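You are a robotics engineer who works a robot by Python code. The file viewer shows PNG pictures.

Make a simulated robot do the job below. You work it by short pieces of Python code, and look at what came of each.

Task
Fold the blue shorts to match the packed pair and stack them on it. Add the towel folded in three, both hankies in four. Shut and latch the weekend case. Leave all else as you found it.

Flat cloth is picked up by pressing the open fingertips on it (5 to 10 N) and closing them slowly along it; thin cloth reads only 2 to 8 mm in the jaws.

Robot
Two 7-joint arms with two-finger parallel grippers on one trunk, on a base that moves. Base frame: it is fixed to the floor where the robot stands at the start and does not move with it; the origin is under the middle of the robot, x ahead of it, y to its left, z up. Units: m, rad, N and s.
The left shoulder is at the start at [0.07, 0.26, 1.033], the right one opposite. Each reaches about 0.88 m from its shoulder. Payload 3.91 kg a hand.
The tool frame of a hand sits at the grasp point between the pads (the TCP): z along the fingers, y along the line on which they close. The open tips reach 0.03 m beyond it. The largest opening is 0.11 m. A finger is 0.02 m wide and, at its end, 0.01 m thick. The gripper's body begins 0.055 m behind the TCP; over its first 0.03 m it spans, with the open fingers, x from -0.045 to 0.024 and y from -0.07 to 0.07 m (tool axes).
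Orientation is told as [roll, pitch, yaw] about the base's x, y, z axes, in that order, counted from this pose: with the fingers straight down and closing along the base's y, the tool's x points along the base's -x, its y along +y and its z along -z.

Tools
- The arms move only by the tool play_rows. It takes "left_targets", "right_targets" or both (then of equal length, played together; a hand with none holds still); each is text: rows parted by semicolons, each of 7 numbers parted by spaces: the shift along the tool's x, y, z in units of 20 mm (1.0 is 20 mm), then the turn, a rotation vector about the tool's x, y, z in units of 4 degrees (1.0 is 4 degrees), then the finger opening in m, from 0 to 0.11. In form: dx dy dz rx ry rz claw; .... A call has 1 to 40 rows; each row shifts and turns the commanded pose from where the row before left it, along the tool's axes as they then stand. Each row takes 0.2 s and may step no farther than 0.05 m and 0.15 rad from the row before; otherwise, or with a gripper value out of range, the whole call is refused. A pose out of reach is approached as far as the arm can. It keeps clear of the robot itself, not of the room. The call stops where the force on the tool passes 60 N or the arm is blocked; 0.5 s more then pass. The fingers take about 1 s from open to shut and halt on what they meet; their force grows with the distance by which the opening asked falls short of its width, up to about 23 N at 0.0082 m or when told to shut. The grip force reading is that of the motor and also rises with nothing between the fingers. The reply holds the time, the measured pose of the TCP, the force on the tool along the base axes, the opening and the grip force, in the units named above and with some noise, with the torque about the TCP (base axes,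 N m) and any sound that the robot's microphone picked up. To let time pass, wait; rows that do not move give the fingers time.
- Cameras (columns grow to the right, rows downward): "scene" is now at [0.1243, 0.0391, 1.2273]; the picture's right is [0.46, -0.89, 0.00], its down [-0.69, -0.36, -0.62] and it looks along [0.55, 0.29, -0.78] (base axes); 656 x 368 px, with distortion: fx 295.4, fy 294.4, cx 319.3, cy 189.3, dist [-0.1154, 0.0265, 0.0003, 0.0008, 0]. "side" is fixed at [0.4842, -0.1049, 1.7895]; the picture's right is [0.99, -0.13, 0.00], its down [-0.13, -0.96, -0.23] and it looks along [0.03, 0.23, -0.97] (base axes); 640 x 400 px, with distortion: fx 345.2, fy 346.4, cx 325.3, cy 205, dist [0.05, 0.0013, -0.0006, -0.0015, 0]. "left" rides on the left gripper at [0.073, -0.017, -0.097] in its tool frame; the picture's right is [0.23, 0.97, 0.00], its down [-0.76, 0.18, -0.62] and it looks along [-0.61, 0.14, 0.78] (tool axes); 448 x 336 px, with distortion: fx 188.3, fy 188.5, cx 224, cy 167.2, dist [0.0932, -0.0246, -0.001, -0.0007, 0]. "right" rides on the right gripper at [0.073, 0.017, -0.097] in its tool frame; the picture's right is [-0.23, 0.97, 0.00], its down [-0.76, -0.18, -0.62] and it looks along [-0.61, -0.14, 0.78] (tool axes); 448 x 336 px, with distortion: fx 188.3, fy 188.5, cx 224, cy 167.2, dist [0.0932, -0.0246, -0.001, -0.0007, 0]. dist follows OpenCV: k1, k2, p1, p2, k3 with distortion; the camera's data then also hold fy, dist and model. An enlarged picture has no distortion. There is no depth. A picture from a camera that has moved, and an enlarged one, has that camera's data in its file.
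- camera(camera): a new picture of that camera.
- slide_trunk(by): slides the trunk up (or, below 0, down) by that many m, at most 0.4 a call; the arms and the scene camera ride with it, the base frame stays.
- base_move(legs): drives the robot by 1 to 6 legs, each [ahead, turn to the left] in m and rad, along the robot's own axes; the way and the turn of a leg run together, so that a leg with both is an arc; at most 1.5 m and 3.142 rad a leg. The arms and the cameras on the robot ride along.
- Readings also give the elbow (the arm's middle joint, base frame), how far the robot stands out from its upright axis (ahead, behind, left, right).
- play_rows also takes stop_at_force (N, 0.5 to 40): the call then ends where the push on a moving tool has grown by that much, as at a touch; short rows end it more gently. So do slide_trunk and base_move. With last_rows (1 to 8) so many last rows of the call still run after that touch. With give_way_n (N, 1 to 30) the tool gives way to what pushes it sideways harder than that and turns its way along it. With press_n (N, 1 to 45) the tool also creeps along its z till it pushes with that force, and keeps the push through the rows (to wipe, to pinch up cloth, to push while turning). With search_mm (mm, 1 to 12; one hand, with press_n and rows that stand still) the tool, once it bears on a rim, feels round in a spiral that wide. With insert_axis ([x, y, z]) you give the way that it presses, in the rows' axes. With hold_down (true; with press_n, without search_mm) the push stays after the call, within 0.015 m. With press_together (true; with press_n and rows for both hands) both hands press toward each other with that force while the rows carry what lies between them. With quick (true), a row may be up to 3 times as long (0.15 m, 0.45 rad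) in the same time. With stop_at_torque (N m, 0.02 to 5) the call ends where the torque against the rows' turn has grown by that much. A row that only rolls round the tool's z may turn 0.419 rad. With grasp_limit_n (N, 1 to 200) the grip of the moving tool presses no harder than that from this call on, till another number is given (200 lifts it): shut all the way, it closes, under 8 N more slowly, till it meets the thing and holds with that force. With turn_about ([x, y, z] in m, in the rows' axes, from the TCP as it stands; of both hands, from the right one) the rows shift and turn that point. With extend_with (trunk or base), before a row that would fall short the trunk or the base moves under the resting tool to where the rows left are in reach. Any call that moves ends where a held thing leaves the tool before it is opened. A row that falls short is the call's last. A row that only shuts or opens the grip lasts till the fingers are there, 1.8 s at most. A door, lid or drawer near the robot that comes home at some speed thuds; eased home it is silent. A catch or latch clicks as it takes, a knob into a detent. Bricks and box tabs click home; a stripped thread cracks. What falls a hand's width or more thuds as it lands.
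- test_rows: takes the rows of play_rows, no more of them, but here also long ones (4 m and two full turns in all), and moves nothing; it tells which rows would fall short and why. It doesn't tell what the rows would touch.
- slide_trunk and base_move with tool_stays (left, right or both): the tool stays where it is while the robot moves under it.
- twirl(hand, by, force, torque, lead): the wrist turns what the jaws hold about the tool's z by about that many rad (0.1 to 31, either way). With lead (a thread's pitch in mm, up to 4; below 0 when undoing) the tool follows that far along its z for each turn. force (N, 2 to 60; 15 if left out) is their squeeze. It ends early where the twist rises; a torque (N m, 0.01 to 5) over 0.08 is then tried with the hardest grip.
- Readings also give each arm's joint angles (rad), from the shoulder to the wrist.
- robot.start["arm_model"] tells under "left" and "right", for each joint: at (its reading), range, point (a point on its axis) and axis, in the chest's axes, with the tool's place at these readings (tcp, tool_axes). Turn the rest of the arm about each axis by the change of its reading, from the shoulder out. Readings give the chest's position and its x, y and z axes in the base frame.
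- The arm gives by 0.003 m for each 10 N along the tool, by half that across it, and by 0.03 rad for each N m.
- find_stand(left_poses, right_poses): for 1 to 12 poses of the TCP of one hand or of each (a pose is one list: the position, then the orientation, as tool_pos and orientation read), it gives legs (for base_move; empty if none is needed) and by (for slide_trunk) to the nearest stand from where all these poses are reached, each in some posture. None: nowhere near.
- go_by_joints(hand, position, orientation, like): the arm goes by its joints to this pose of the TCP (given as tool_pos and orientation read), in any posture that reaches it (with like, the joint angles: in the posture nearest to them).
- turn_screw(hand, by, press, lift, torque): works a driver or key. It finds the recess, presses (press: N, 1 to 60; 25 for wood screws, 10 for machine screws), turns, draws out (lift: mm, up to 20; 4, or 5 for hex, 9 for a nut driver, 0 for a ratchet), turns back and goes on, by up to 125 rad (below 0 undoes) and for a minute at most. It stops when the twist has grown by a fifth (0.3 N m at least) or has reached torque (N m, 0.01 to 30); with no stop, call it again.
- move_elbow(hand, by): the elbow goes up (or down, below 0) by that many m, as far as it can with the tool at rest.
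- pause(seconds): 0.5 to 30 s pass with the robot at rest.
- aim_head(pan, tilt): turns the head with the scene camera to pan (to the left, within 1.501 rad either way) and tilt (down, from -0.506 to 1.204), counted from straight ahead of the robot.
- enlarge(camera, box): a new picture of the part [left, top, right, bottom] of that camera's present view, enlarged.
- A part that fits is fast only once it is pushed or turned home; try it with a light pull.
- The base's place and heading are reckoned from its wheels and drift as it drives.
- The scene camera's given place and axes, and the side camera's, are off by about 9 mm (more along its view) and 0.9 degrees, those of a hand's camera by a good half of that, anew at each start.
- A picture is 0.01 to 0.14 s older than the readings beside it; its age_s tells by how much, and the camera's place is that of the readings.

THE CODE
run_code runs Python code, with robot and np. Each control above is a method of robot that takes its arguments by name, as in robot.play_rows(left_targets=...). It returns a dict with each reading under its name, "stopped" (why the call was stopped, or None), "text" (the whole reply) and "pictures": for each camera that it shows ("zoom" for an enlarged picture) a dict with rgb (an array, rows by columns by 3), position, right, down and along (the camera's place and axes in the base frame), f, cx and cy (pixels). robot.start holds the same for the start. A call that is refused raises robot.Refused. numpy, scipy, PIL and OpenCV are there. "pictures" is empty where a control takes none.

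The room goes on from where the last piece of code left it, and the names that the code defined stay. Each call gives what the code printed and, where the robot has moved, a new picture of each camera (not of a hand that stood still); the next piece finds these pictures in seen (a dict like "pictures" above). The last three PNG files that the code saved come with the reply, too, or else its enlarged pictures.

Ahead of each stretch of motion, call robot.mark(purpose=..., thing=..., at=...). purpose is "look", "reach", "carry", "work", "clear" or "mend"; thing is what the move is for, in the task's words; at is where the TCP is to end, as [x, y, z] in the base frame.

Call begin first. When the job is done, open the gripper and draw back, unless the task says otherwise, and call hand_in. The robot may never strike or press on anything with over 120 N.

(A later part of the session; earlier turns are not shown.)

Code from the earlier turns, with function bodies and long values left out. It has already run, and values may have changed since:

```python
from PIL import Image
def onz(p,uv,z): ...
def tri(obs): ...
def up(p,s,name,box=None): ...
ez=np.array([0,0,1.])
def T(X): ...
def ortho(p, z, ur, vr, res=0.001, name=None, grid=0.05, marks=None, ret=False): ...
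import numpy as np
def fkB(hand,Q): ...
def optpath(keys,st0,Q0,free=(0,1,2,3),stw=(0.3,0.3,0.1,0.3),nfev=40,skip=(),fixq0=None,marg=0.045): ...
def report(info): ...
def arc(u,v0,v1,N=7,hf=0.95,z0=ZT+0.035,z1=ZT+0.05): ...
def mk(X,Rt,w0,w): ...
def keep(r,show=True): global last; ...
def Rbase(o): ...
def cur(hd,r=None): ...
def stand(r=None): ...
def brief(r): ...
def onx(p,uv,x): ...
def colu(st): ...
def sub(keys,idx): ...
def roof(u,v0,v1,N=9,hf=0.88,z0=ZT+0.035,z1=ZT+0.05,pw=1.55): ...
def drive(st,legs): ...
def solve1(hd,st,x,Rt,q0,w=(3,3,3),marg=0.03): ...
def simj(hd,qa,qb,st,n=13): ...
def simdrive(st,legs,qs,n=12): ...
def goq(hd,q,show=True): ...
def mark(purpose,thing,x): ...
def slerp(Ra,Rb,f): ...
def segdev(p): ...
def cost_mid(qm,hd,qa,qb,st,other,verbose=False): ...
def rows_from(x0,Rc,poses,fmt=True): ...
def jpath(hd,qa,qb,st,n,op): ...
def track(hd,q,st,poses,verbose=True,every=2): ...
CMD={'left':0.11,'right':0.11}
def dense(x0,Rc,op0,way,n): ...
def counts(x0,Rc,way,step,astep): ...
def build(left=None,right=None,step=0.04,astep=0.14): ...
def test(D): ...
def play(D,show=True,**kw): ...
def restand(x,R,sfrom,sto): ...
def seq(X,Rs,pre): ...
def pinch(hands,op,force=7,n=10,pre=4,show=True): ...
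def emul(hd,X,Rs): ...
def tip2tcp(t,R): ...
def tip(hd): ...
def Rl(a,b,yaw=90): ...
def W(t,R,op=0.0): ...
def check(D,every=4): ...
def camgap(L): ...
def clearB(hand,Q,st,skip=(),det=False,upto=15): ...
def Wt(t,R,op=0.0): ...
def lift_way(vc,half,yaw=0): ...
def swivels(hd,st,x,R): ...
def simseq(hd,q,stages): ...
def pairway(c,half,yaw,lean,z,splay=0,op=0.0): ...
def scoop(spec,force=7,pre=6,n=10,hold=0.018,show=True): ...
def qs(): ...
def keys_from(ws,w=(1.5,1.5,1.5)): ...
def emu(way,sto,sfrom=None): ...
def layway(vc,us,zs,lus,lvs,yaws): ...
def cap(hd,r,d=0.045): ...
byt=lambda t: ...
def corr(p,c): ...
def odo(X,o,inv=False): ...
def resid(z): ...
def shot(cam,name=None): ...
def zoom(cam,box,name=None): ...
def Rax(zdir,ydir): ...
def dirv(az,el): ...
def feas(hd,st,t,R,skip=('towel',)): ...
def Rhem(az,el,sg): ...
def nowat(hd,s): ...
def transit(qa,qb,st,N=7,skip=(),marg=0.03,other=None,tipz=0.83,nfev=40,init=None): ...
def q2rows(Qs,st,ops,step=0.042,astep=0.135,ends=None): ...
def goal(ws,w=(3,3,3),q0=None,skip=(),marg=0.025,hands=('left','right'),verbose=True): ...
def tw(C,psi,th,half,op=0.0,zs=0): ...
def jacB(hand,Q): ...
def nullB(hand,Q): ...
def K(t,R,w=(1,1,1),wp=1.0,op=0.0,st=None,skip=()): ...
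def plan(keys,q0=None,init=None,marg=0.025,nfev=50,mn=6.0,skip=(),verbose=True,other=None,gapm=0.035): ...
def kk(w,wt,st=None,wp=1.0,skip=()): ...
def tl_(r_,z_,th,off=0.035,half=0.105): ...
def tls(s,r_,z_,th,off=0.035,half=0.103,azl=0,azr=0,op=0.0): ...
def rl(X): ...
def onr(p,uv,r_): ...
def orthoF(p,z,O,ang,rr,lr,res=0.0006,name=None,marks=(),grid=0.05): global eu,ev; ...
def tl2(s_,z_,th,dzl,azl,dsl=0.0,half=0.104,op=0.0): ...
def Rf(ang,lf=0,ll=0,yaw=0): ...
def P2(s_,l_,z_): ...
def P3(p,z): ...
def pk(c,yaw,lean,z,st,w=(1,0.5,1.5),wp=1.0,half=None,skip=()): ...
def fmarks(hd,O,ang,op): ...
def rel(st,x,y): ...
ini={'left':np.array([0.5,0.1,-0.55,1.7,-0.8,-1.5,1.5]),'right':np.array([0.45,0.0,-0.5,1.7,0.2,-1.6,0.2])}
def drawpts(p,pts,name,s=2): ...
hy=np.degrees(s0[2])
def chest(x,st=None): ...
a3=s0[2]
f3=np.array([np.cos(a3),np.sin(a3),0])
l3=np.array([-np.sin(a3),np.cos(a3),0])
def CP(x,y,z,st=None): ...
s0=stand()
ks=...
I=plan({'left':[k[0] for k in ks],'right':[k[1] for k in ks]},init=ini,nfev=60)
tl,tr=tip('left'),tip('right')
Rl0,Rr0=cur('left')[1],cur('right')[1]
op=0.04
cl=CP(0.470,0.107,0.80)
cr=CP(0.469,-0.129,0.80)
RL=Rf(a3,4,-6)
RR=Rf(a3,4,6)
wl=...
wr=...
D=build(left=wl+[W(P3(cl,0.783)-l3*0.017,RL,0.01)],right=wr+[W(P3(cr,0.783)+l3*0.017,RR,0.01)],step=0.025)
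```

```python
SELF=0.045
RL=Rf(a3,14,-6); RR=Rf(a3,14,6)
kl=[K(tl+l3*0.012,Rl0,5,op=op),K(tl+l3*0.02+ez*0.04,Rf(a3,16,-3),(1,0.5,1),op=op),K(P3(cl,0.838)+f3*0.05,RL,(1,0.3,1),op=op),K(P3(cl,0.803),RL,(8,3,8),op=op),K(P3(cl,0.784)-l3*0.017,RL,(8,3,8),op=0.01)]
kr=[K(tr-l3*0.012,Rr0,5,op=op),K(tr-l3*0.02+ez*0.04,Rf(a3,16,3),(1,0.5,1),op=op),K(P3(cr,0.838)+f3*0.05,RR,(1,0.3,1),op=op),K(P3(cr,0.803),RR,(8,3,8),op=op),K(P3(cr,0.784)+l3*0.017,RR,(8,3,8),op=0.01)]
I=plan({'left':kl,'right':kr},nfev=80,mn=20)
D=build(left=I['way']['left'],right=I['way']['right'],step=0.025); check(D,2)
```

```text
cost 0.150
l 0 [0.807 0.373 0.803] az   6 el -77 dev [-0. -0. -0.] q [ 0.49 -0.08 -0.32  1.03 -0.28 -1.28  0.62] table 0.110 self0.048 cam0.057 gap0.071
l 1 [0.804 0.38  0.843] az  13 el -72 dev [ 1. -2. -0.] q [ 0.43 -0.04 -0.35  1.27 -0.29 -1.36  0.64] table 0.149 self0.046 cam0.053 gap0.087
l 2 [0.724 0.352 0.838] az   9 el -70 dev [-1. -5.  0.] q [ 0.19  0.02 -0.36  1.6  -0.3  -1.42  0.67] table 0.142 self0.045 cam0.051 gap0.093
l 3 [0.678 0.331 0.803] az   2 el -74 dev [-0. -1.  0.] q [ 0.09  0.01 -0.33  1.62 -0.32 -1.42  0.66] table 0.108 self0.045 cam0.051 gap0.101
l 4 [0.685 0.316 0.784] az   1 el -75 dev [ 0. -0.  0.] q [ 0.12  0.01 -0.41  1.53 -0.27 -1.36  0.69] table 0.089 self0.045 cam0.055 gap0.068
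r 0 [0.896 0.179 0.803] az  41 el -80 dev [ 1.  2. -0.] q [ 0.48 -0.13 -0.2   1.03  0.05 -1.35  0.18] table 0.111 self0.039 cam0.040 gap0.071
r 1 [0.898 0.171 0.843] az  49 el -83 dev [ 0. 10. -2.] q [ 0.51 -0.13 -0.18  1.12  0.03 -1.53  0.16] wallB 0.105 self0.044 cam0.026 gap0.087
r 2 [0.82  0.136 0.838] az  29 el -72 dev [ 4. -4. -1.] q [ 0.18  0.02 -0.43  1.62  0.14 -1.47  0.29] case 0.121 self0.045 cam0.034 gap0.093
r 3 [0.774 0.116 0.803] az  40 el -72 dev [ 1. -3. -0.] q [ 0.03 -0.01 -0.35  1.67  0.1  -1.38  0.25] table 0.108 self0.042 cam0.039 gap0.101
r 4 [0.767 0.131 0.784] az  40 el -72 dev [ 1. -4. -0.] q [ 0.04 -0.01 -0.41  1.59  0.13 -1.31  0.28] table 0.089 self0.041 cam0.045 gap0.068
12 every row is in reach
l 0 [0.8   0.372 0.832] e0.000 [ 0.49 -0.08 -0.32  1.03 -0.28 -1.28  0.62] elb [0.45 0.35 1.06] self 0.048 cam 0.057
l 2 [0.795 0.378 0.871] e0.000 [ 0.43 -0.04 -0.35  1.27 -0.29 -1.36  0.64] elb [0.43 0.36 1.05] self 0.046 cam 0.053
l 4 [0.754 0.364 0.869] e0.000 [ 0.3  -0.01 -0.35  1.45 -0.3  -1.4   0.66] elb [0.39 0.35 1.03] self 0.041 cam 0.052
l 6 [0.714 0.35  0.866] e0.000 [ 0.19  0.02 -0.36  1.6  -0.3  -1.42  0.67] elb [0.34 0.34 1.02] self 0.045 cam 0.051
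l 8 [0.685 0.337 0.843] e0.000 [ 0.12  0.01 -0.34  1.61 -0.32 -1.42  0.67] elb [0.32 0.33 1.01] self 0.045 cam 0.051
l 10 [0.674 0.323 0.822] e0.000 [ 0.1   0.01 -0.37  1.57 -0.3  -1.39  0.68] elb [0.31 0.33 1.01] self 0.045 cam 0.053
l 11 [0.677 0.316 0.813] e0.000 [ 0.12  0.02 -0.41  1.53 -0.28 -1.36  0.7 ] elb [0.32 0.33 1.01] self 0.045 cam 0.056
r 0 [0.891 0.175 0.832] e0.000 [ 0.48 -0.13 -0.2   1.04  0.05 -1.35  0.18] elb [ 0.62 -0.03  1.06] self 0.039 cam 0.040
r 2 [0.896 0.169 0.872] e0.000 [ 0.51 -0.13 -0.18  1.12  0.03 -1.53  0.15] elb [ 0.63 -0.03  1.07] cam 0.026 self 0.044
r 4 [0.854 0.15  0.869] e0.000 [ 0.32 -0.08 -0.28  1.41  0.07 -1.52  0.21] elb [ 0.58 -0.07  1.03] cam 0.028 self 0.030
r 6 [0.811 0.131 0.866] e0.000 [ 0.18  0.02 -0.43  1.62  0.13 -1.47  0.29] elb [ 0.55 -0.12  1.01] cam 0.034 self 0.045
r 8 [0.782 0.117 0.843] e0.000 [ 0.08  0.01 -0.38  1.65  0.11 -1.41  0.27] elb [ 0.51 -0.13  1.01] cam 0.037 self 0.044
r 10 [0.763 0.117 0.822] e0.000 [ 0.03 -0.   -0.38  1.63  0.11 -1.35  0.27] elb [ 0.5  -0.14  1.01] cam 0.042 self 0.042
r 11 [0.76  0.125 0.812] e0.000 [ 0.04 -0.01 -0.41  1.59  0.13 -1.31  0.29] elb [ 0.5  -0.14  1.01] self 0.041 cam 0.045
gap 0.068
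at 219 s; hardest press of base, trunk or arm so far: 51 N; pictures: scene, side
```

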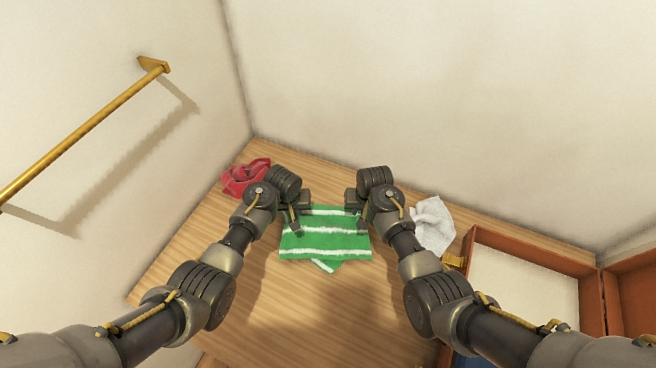

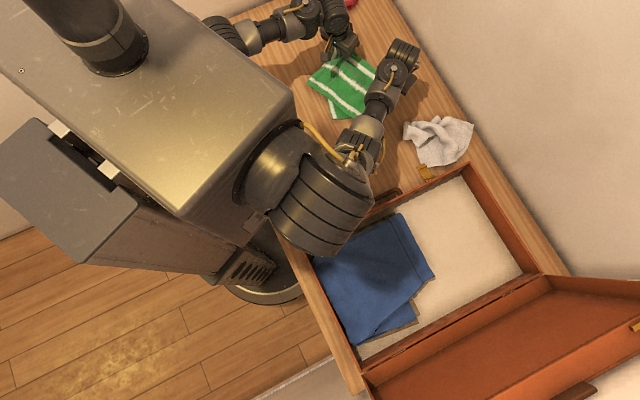

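```python
wl=[W(tl+l3*0.003,Rl0,0.026),W(tl+l3*0.007,Rl0,op)]+I['way']['left'][:4]; wr=[W(tr-l3*0.003,Rr0,0.028),W(tr-l3*0.007,Rr0,op)]+I['way']['right'][:4]
D=build(left=wl,right=wr,step=0.025)
mark('mend','towel',(wl[-1][0]+wr[-1][0])/2); play(D)
pa=shot('left'); pb=shot('right'); O3=CP(0,0,0)
orthoF(pa,0.784,O3,a3,(0.40,0.56),(0.03,0.19),0.00025,'a.png',marks=fmarks('left',O3,a3,op),grid=0.02)
orthoF(pb,0.784,O3,a3,(0.40,0.56),(-0.21,-0.05),0.00025,'b.png',marks=fmarks('right',O3,a3,op),grid=0.02)
```

```text
t 222.2 stopped: None stand [0.293 0.042 0.422 1.382]
  l [0.6703 0.3315 0.8327] lean [16.  0.] yaw23 open 0.0398 grip 0.1 F [-0.1 -0.1 -0.3] q [ 0.09  0.01 -0.32  1.62 -0.35 -1.42  0.68] self 0.045
  r [0.7664 0.1088 0.8325] lean [14. 12.] yaw25 open 0.0397 grip 0.1 F [ 0.1  0.5 -0.2] q [ 0.03 -0.01 -0.35  1.67  0.1  -1.39  0.25] cam 0.038
   > left joints allow a turn about the tool's z of: [5.934, -2.094]
   > right joints allow a turn about the tool's z of: [1.222, -5.934]
   > hardest press of base, trunk or arm so far: 51 N
at 222 s; hardest press of base, trunk or arm so far: 51 N; pictures: scene, right, left, side, a.png, b.png
```

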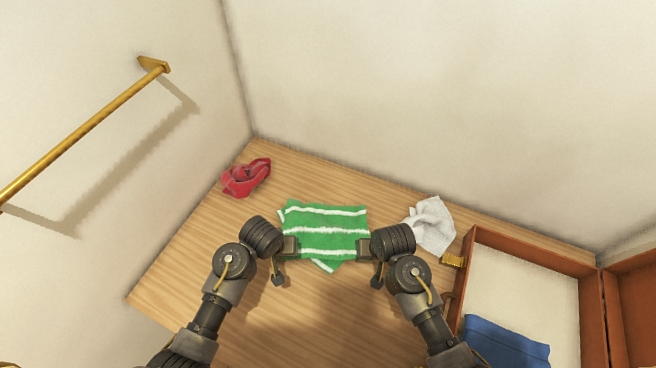

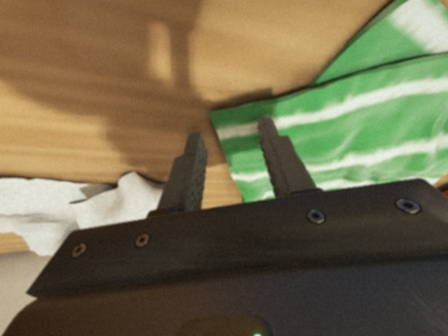

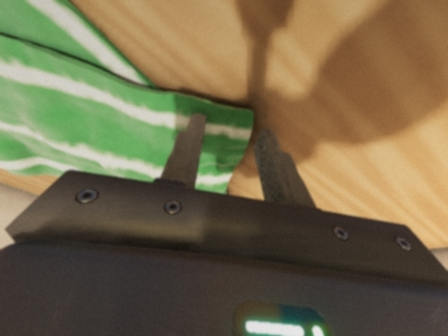

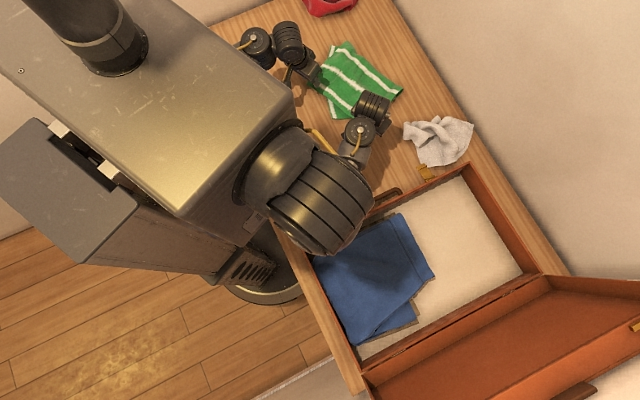

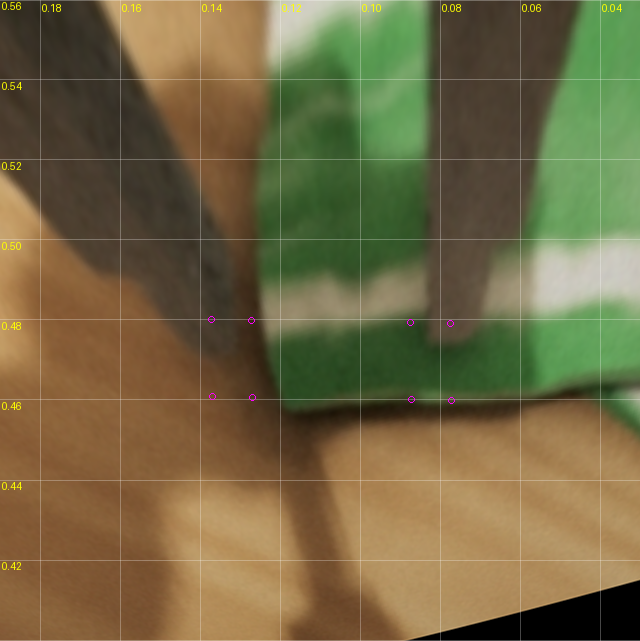

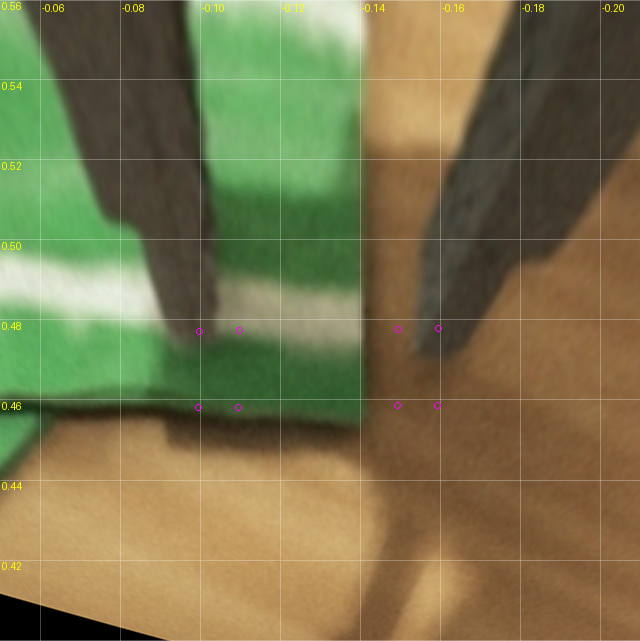

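```python
tl,tr=tip('left'),tip('right'); Rl0,Rr0=cur('left')[1],cur('right')[1]
D=build(left=[W(P3(tl+f3*0.004+l3*0.001,0.7855),Rl0,op)],right=[W(P3(tr+f3*0.003+l3*0.002,0.7855),Rr0,op)],step=0.01)
play(D,stop_at_force=5)
scoop({'left':(op,-l3),'right':(op,l3)},force=6,pre=3,n=7)
pa=shot('left'); pb=shot('right'); up(pa,2,'a.png'); up(pb,2,'b.png')
```

```text
t 223.4 stopped: None stand [0.293 0.042 0.422 1.382]
  l [0.6726 0.3349 0.8149] lean [16.  0.] yaw23 open 0.0398 grip 0.1 F [-0.1 -0.1 -0.1] q [ 0.1   0.02 -0.35  1.55 -0.33 -1.36  0.69] self 0.048
  r [0.768  0.1122 0.8141] lean [14. 12.] yaw25 open 0.0397 grip 0.2 F [0.5 0.2 0.3] q [ 0.03 -0.02 -0.34  1.6   0.09 -1.33  0.25] self 0.040
   > left joints allow a turn about the tool's z of: [5.934, -1.571]
   > right joints allow a turn about the tool's z of: [0.873, -5.934]
   > hardest press of base, trunk or arm so far: 51 N
t 226.9 stopped: None stand [0.292 0.041 0.422 1.382]
  l [0.6782 0.3223 0.8132] lean [16.  0.] yaw23 open 0.0046 grip 18.7 F [-0.2 -2.6  6.8] q [ 0.12  0.02 -0.38  1.52 -0.31 -1.35  0.7 ] self 0.046
  r [0.7629 0.1235 0.8136] lean [14. 12.] yaw25 open 0.0114 grip 22.5 F [-0.2  1.6  5.9] q [ 0.04 -0.02 -0.38  1.58  0.12 -1.32  0.26] self 0.039
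   > left joints allow a turn about the tool's z of: [5.934, -1.571]
   > right joints allow a turn about the tool's z of: [0.873, -5.934]
   > hardest press of base, trunk or arm so far: 51 N
at 227 s; hardest press of base, trunk or arm so far: 51 N; pictures: scene, right, left, side, a.png, b.png
```

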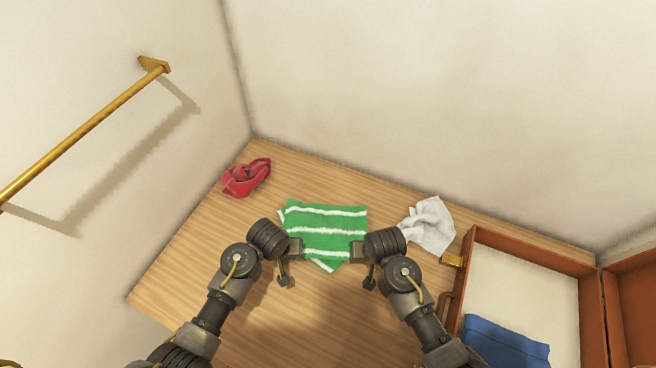

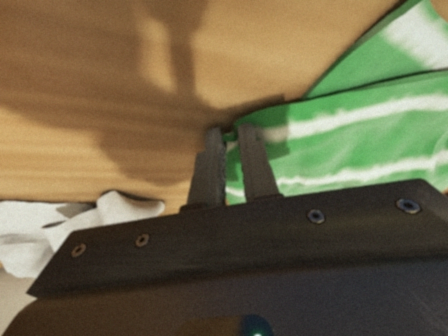

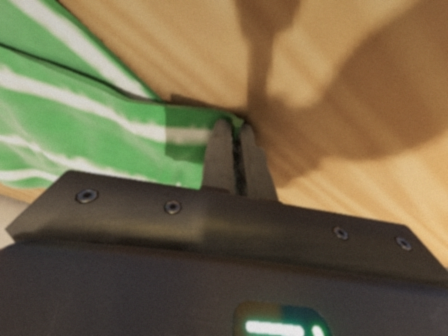

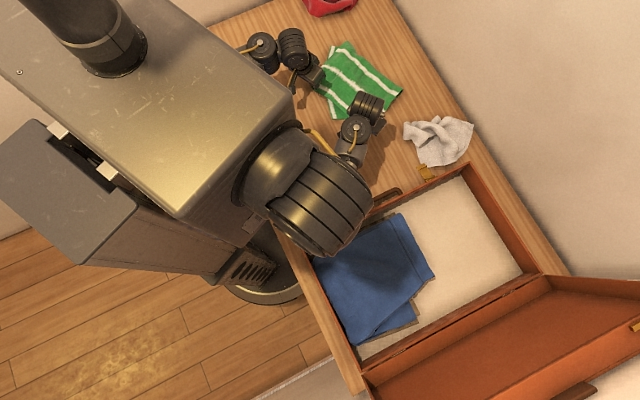

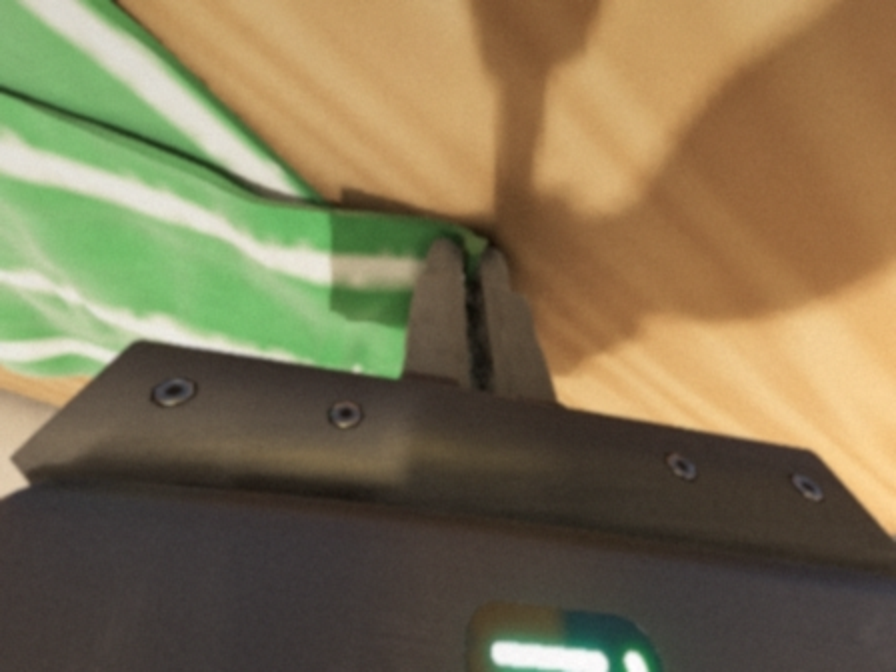

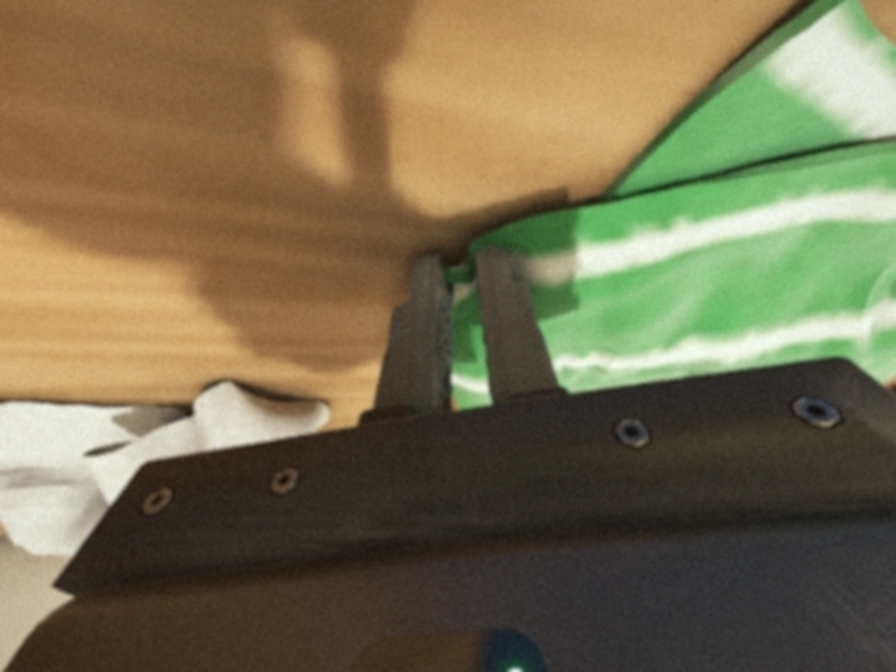

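```python
s0=stand(); tl,tr=tip('left'),tip('right'); print(chest(tl),chest(tr),np.linalg.norm(tl-tr))
hfT=np.linalg.norm(tl-tr)/2-0.002; SELF=0.036
s1=np.array([s0[0],s0[1],-0.50,s0[3]]); h1=np.degrees(s1[2]); hy=np.degrees(s0[2]); vc=-0.293
ks=[pk(rel(s0,0.50,-0.01),hy,20,0.86,s0),pk(rel(s0,0.57,-0.01),hy,35,1.02,s0),pk(rel(s0,0.62,0.0),hy,50,1.2,s0,wp=(0.3,0.3,1)),pk(rel(s0,0.665,0.0),hy+8,60,1.345,s0,wp=(0.3,0.3,1)),pk(rel(s1,0.665,0.0),h1+8,60,1.345,s1,wp=(0.3,0.3,1)),
    pk((0.905,vc),-2,60,1.29,s1),pk((0.905,vc),-2,60,1.235,s1),pk((0.83,vc),-2,55,1.16,s1),pk((0.755,vc),-2,50,1.085,s1),pk((0.83,vc),-2,50,1.01,s1),pk((0.905,vc),-2,50,0.94,s1),pk((0.83,vc),-2,38,0.87,s1),pk((0.755,vc),-2,22,0.81,s1)]
I=plan({'left':[k[0] for k in ks],'right':[k[1] for k in ks]},init=ini,nfev=80,mn=10)
```

```text
[0.475  0.0956 0.7843] [ 0.4725 -0.1146  0.7851] 0.210232150402555
cost 0.379
l 0 [0.71 0.33 0.86] az  15 el -68 dev [-0. -2.  0.] q [ 0.18  0.08 -0.51  1.72 -0.24 -1.48  0.77] table 0.164 self0.056 cam0.052 gap0.065
l 1 [0.774 0.359 1.02 ] az  19 el -52 dev [-1. -3. -0.] q [ 0.38  0.1  -0.55  1.95 -0.24 -1.64  0.81] rail 0.201 self0.066 cam0.045 gap0.066
l 2 [0.816 0.388 1.2  ] az  22 el -35 dev [-2. -5. -0.] q [ 0.65  0.1  -0.53  2.09 -0.26 -1.76  0.82] rail 0.166 self0.093 cam0.038 gap0.067
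l 3 [0.844 0.4   1.345] az  27 el -23 dev [ 2. -6.  0.] q [ 0.96  0.08 -0.56  2.04 -0.29 -1.86  0.94] rail 0.120 self0.125 cam0.039 gap0.065
l 4 [ 0.912 -0.182  1.345] az -24 el -21 dev [-0. -9. -0.] q [ 1.    0.13 -0.65  2.04 -0.32 -1.86  1.07] wallB 0.185 self0.133 cam0.046 gap0.066
l 5 [ 0.909 -0.19   1.29 ] az -20 el -23 dev [13. -6.  1.] q [ 1.    0.19 -0.83  1.99 -0.33 -1.86  1.4 ] wallB 0.194 self0.139 cam0.062 gap0.072
l 6 [ 0.909 -0.19   1.235] az -16 el -26 dev [10. -3.  0.] q [ 0.98  0.21 -0.94  1.93 -0.34 -1.86  1.53] wallB 0.196 self0.139 cam0.068 gap0.067
l 7 [ 0.834 -0.19   1.16 ] az -24 el -32 dev [15. -1.  0.] q [ 0.83  0.22 -1.03  2.06 -0.31 -1.86  1.63] wallB 0.258 self0.124 cam0.072 gap0.078
l 8 [ 0.759 -0.19   1.085] az -29 el -40 dev [17.  4. -0.] q [ 0.69  0.18 -1.11  2.1  -0.28 -1.86  1.72] case 0.234 self0.103 cam0.076 gap0.072
l 9 [ 0.834 -0.19   1.01 ] az  -8 el -43 dev [1. 3. 0.] q [ 0.76  0.16 -1.17  1.71 -0.29 -1.8   1.8 ] case 0.161 self0.106 cam0.082 gap0.052
l 10 [ 0.909 -0.19   0.94 ] az  -7 el -45 dev [-0.  6.  0.] q [ 0.8   0.18 -1.2   1.38 -0.27 -1.48  1.82] case 0.097 self0.113 cam0.096 gap0.049
l 11 [ 0.834 -0.19   0.87 ] az  -8 el -56 dev [-0.  4.  0.] q [ 0.65  0.11 -1.12  1.36 -0.3  -1.46  1.81] case 0.054 self0.086 cam0.097 gap0.049
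l 12 [ 0.759 -0.19   0.81 ] az  -6 el -69 dev [-2.  1.  0.] q [ 0.5   0.   -0.96  1.26 -0.36 -1.45  1.75] case 0.023 self0.051 cam0.095 gap0.046
r 0 [0.794 0.142 0.86 ] az  37 el -70 dev [-0.  1. -0.] q [ 0.13  0.01 -0.45  1.74  0.16 -1.52  0.29] case 0.117 self0.044 cam0.031 gap0.065
r 1 [0.858 0.171 1.02 ] az  33 el -57 dev [-1.  2. -0.] q [ 0.36  0.06 -0.5   1.95  0.16 -1.7   0.35] case 0.145 self0.056 cam0.020 gap0.066
r 2 [0.9 0.2 1.2] az  33 el -41 dev [-3.  1. -0.] q [ 0.65  0.04 -0.49  2.07  0.13 -1.81  0.39] wallB 0.167 self0.084 cam0.014 gap0.067
r 3 [0.953 0.226 1.345] az  35 el -26 dev [ 1. -4.  0.] q [ 0.87 -0.06 -0.35  1.97  0.12 -1.71  0.19] wallB 0.124 self0.102 cam0.014 gap0.065
r 4 [ 0.839 -0.375  1.345] az -15 el -24 dev [-2. -6. -0.] q [ 0.83 -0.12 -0.27  1.98  0.12 -1.67  0.07] lid 0.127 self0.091 cam0.014 gap0.066
r 5 [ 0.901 -0.396  1.29 ] az -11 el -34 dev [11.  4.  0.] q [ 0.89 -0.25 -0.06  1.65  0.03 -1.59 -0.21] lid 0.101 self0.087 cam0.017 gap0.072
r 6 [ 0.901 -0.396  1.235] az -10 el -37 dev [10.  8. -0.] q [ 0.81 -0.25 -0.05  1.62  0.01 -1.54 -0.24] lid 0.059 self0.077 cam0.020 gap0.067
r 7 [ 0.826 -0.396  1.16 ] az -10 el -42 dev [9. 7. 0.] q [ 0.58 -0.25  0.01  1.85 -0.03 -1.63 -0.32] lid 0.027 self0.044 cam0.014 gap0.078
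r 8 [ 0.751 -0.396  1.085] az -18 el -47 dev [15.  7. -0.] q [ 0.36 -0.08 -0.14  2.02 -0.04 -1.63 -0.17] lid 0.037 self0.035 cam0.014 gap0.072
r 9 [ 0.826 -0.396  1.01 ] az -11 el -54 dev [ 9. 14. -0.] q [ 0.48 -0.17 -0.05  1.58 -0.07 -1.45 -0.25] lid 0.025 self0.036 cam0.028 gap0.052
r 10 [ 0.901 -0.396  0.94 ] az  -8 el -46 dev [ 8.  6. -0.] q [ 0.56 -0.2  -0.01  1.14 -0.09 -0.96 -0.27] lid 0.023 self0.045 cam0.063 gap0.049
r 11 [ 0.826 -0.396  0.87 ] az -10 el -58 dev [ 8.  6. -1.] q [ 0.45 -0.14 -0.06  1.21 -0.05 -1.12 -0.29] lid 0.023 self0.036 cam0.052 gap0.049
r 12 [ 0.751 -0.396  0.81 ] az -15 el -71 dev [ 8.  4. -0.] q [ 0.38 -0.08 -0.12  1.21 -0.01 -1.26 -0.29] lid 0.022 self0.037 cam0.042 gap0.046
at 227 s; hardest press of base, trunk or arm so far: 51 N; pictures: none, as the robot has not moved
```

```python
D=build(left=I['way']['left'][:4],right=I['way']['right'][:4],step=0.035)
if check(D,4):
    mark('carry','towel',(I['way']['left'][3][0]+I['way']['right'][3][0])/2); play(D)
    simdrive(stand(),[(0,s1[2]-stand()[2])],qs(),6)
```

```text
19 every row is in reach
l 0 [0.685 0.324 0.838] e0.000 [ 0.13  0.03 -0.42  1.6  -0.29 -1.39  0.72] elb [0.32 0.34 1.01] self 0.049 cam 0.055
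l 4 [0.722 0.338 0.95 ] e0.000 [ 0.24  0.09 -0.53  1.84 -0.23 -1.55  0.79] elb [0.35 0.37 1.02] cam 0.048 self 0.059
l 8 [0.763 0.357 1.073] e0.000 [ 0.42  0.11 -0.55  1.99 -0.23 -1.66  0.82] elb [0.4  0.4  1.05] cam 0.043 self 0.070
l 12 [0.787 0.375 1.188] e0.000 [ 0.6   0.1  -0.54  2.08 -0.25 -1.75  0.82] elb [0.46 0.42 1.09] cam 0.039 self 0.088
l 16 [0.809 0.384 1.301] e0.000 [ 0.83  0.08 -0.55  2.07 -0.27 -1.83  0.89] elb [0.51 0.44 1.15] cam 0.038 self 0.113
l 18 [0.819 0.388 1.357] e0.000 [ 0.96  0.08 -0.56  2.04 -0.28 -1.86  0.94] elb [0.54 0.45 1.19] cam 0.039 rail 0.120
r 0 [0.771 0.128 0.838] e0.000 [ 0.07 -0.01 -0.4   1.64  0.14 -1.39  0.27] elb [ 0.51 -0.13  1.01] cam 0.039 self 0.041
r 4 [0.81  0.146 0.951] e0.000 [ 0.21  0.04 -0.48  1.85  0.17 -1.6   0.32] elb [ 0.56 -0.13  1.02] cam 0.026 self 0.049
r 8 [0.851 0.166 1.074] e0.000 [ 0.4   0.06 -0.51  1.99  0.17 -1.72  0.36] elb [ 0.62 -0.11  1.04] cam 0.019 self 0.061
r 12 [0.875 0.184 1.19 ] e0.000 [ 0.6   0.05 -0.51  2.06  0.15 -1.8   0.38] elb [ 0.68 -0.08  1.08] cam 0.015 self 0.080
r 16 [0.911 0.201 1.303] e0.000 [ 0.78 -0.01 -0.43  2.02  0.14 -1.77  0.27] elb [ 0.72 -0.03  1.13] cam 0.013 self 0.096
r 18 [0.931 0.21  1.358] e0.000 [ 0.87 -0.06 -0.36  1.97  0.14 -1.71  0.18] elb [ 0.73 -0.01  1.16] cam 0.014 self 0.102
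gap 0.065
t 231.1 stopped: None stand [0.293 0.042 0.422 1.382]
  l [0.8197 0.3866 1.3543] lean [65. 47.] yaw28 open 0.0046 grip 18.3 F [-0.2 -0.3 -0.6] q [ 0.96  0.09 -0.59  2.04 -0.27 -1.86  0.94] cam 0.039
  r [0.9327 0.2131 1.3541] lean [59. 50.] yaw34 open 0.0109 grip 21.6 F [ 0.   0.1 -0.4] q [ 0.87 -0.06 -0.35  1.96  0.12 -1.7   0.18] cam 0.014
   > left joints allow a turn about the tool's z of: [0.524, -2.269]
   > right joints allow a turn about the tool's z of: [3.316, -3.142]
   > hardest press of base, trunk or arm so far: 51 N
[0.29 0.04 0.42 1.38] col0.290 l [0.82 0.39 1.35] cam 0.039 r [0.93 0.21 1.35] cam 0.014
[0.29 0.04 0.24 1.38] col0.267 l [0.87 0.28 1.35] cam 0.039 r [0.95 0.09 1.35] cam 0.014
[0.29 0.04 0.05 1.38] col0.245 l [0.91 0.17 1.35] cam 0.039 r [ 0.95 -0.03  1.35] cam 0.014
[ 0.29  0.04 -0.13  1.38] col0.254 l [0.92 0.06 1.35] cam 0.039 r [ 0.93 -0.15  1.35] cam 0.014
[ 0.29  0.04 -0.32  1.38] col0.277 l [ 0.92 -0.06  1.35] cam 0.039 r [ 0.88 -0.26  1.35] cam 0.014
[ 0.29  0.04 -0.5   1.38] col0.300 l [ 0.89 -0.17  1.35] cam 0.039 r [ 0.82 -0.36  1.35] cam 0.014
at 231 s; hardest press of base, trunk or arm so far: 51 N; pictures: scene, right, left, side
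```

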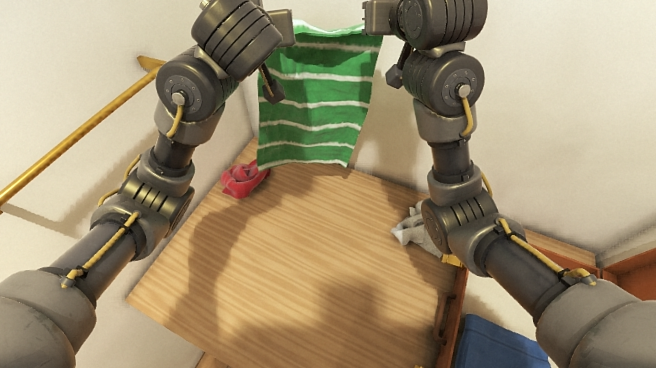

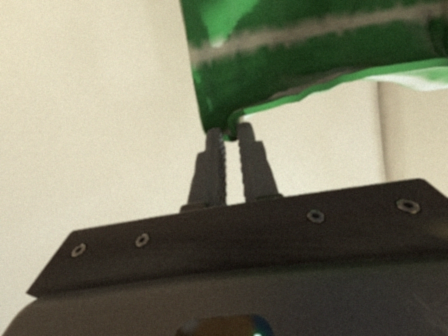

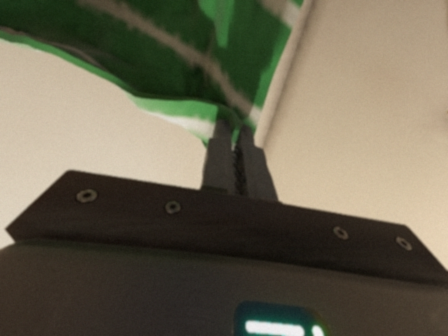

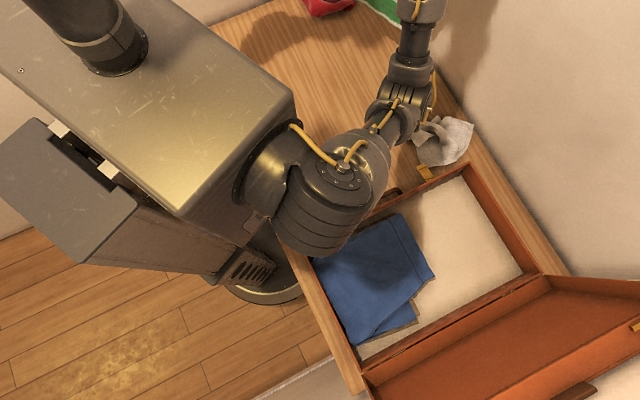

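```python
mark('carry','towel',(0.86,-0.27,1.354))
keep(robot.base_move(legs=[[0,float(s1[2]-stand()[2])]]))
z1=zoom('scene',(200,0,460,260),'a.png'); z2=zoom('side',(360,100,640,330),'b.png')
```

```text
t 234.6 stopped: None stand [ 0.293  0.041 -0.478  1.382]
  l [ 0.8901 -0.1557  1.3545] lean [ 65. -44.] yaw-23 open 0.0046 grip 18.8 F [-0.4 -0.3 -0.4] q [ 0.96  0.09 -0.58  2.05 -0.27 -1.86  0.94] cam 0.039
  r [ 0.8252 -0.3529  1.3539] lean [ 63. -31.] yaw-19 open 0.0114 grip 23.0 F [ 0.5  0.5 -1. ] q [ 0.87 -0.05 -0.37  1.96  0.12 -1.7   0.2 ] cam 0.015
   > hardest press of base, trunk or arm so far: 51 N
at 235 s; hardest press of base, trunk or arm so far: 51 N; pictures: scene, right, left, side, a.png, b.png
```

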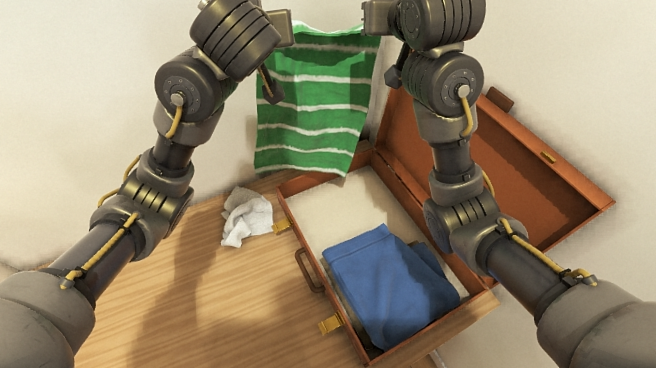

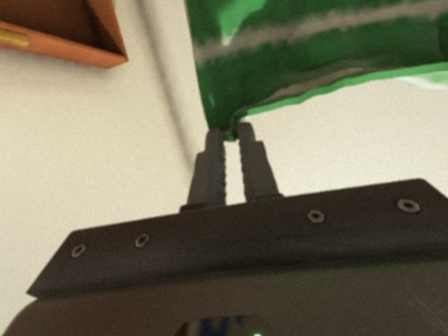

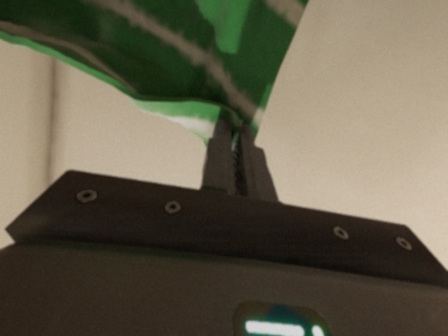

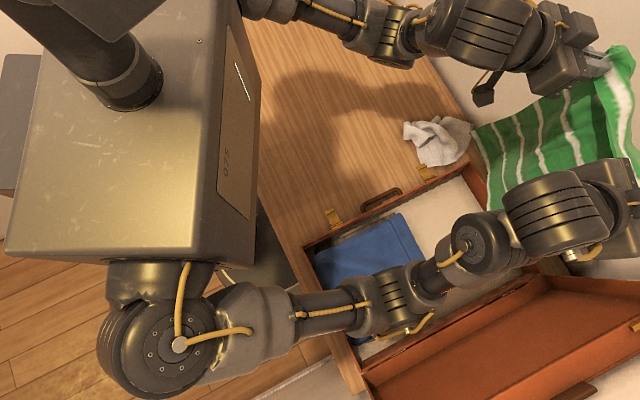

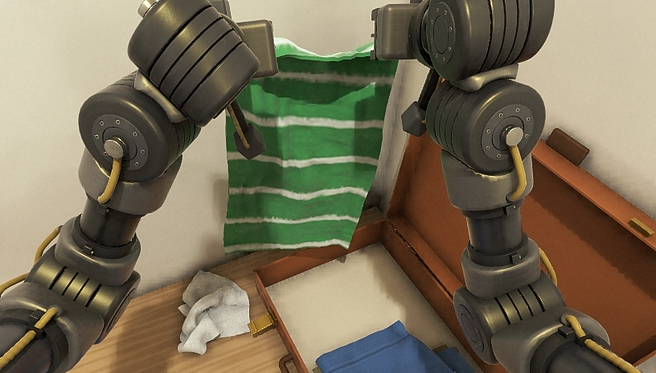

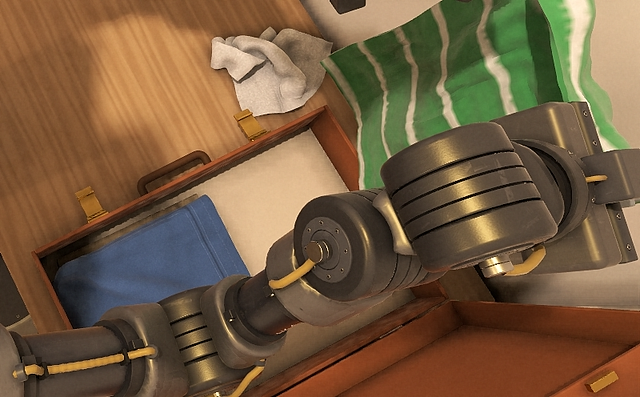

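```python
X,e=tri([(z1,(224,251)),(z2,(320,63))]); print('bottom left',T(X).round(3),e)
print(tip('left').round(3),tip('right').round(3))
for z in (0.88,0.89,0.90): print(z,T(onz(z1,(224,251),z)).round(3),T(onz(z1,(347,251),z)).round(3),T(onz(z1,(290,249),z)).round(3))
p=shot('scene'); ortho(p,0.868,(0.36,1.06),(-0.56,0.0),0.001,'a.png',marks=[(0.408,-0.133),(0.942,-0.133),(0.942,-0.48),(0.408,-0.48)])
z3=zoom('side',(400,90,560,230),'b.png')
```

```text
bottom left [ 0.897 -0.088  1.006] [0.007888838737375297, 0.007888838737375085]
[ 0.915 -0.167  1.343] [ 0.851 -0.361  1.341]
0.88 [ 1.014 -0.098  0.88 ] [ 0.884 -0.345  0.88 ] [ 0.949 -0.233  0.88 ]
0.89 [ 1.005 -0.097  0.89 ] [ 0.877 -0.341  0.89 ] [ 0.942 -0.23   0.89 ]
0.9 [ 0.997 -0.096  0.9  ] [ 0.871 -0.336  0.9  ] [ 0.934 -0.227  0.9  ]
at 238 s; hardest press of base, trunk or arm so far: 51 N; pictures: a.png, b.png
```

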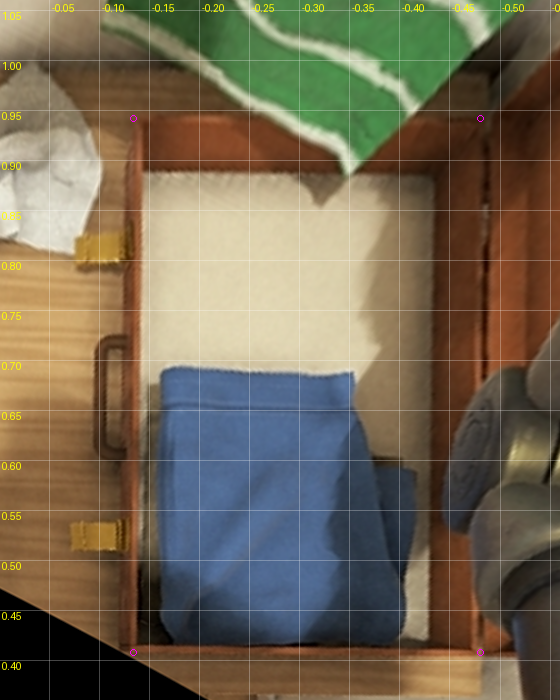

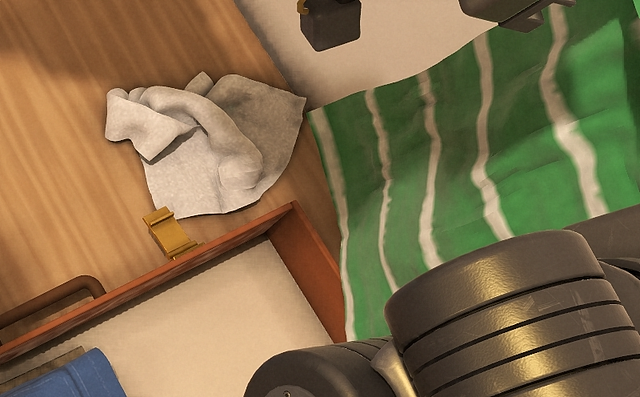

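```python
z1=zoom('scene',(235,110,385,210),'a.png'); z3=zoom('side',(440,90,540,200),'b.png'); p=shot('scene'); print(p['position'],T(p['position']))
```

```text
[0.397  0.1177 1.5787] [ 0.4137 -0.0177  1.5787]
at 238 s; hardest press of base, trunk or arm so far: 51 N; pictures: a.png, b.png
```

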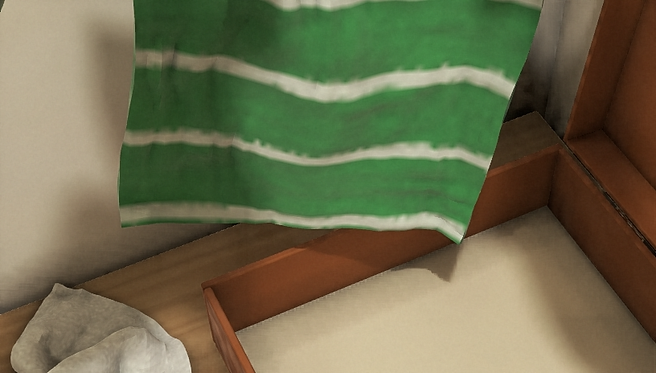

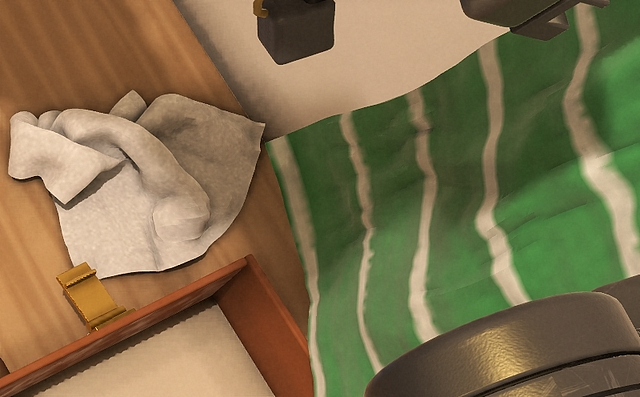

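```python
for a,b in [((122,227),(265,143)),((125,137),(346,113)),((134,60),(411,90))]:
    X,e=tri([(z1,a),(z3,b)]); print(T(X).round(3),np.round(e,4))
for z in (0.90,0.92,0.94): print(z,T(onz(z1,(122,227),z)).round(3),T(onz(z3,(265,143),z)).round(3),T(onz(z1,(460,244),z)).round(3),T(onz(z1,(290,227),z)).round(3))
print(T(z3['position']))
```

```text
[ 0.92  -0.085  0.996] [0.0009 0.0009]
[ 0.934 -0.105  1.063] [0.0012 0.0012]
[ 0.933 -0.123  1.124] [0.0013 0.0013]
0.9 [ 1.002 -0.097  0.9  ] [ 0.981 -0.064  0.9  ] [ 0.86  -0.331  0.9  ] [ 0.939 -0.218  0.9  ]
0.92 [ 0.985 -0.095  0.92 ] [ 0.968 -0.068  0.92 ] [ 0.846 -0.322  0.92 ] [ 0.923 -0.212  0.92 ]
0.94 [ 0.968 -0.092  0.94 ] [ 0.956 -0.073  0.94 ] [ 0.833 -0.313  0.94 ] [ 0.908 -0.206  0.94 ]
[ 0.426  -0.2553  1.7925]
at 238 s; hardest press of base, trunk or arm so far: 51 N; pictures: none, as the robot has not moved
```

```python
z4=zoom('side',(540,20,640,200),'a.png'); z5=zoom('scene',(240,0,420,110),'b.png'); pa=shot('left'); pb=shot('right'); Image.fromarray(np.hstack([pa['rgb'],pb['rgb']])).resize((1344,504)).save('c.png')
```

```text
at 238 s; hardest press of base, trunk or arm so far: 51 N; pictures: a.png, b.png, c.png
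```

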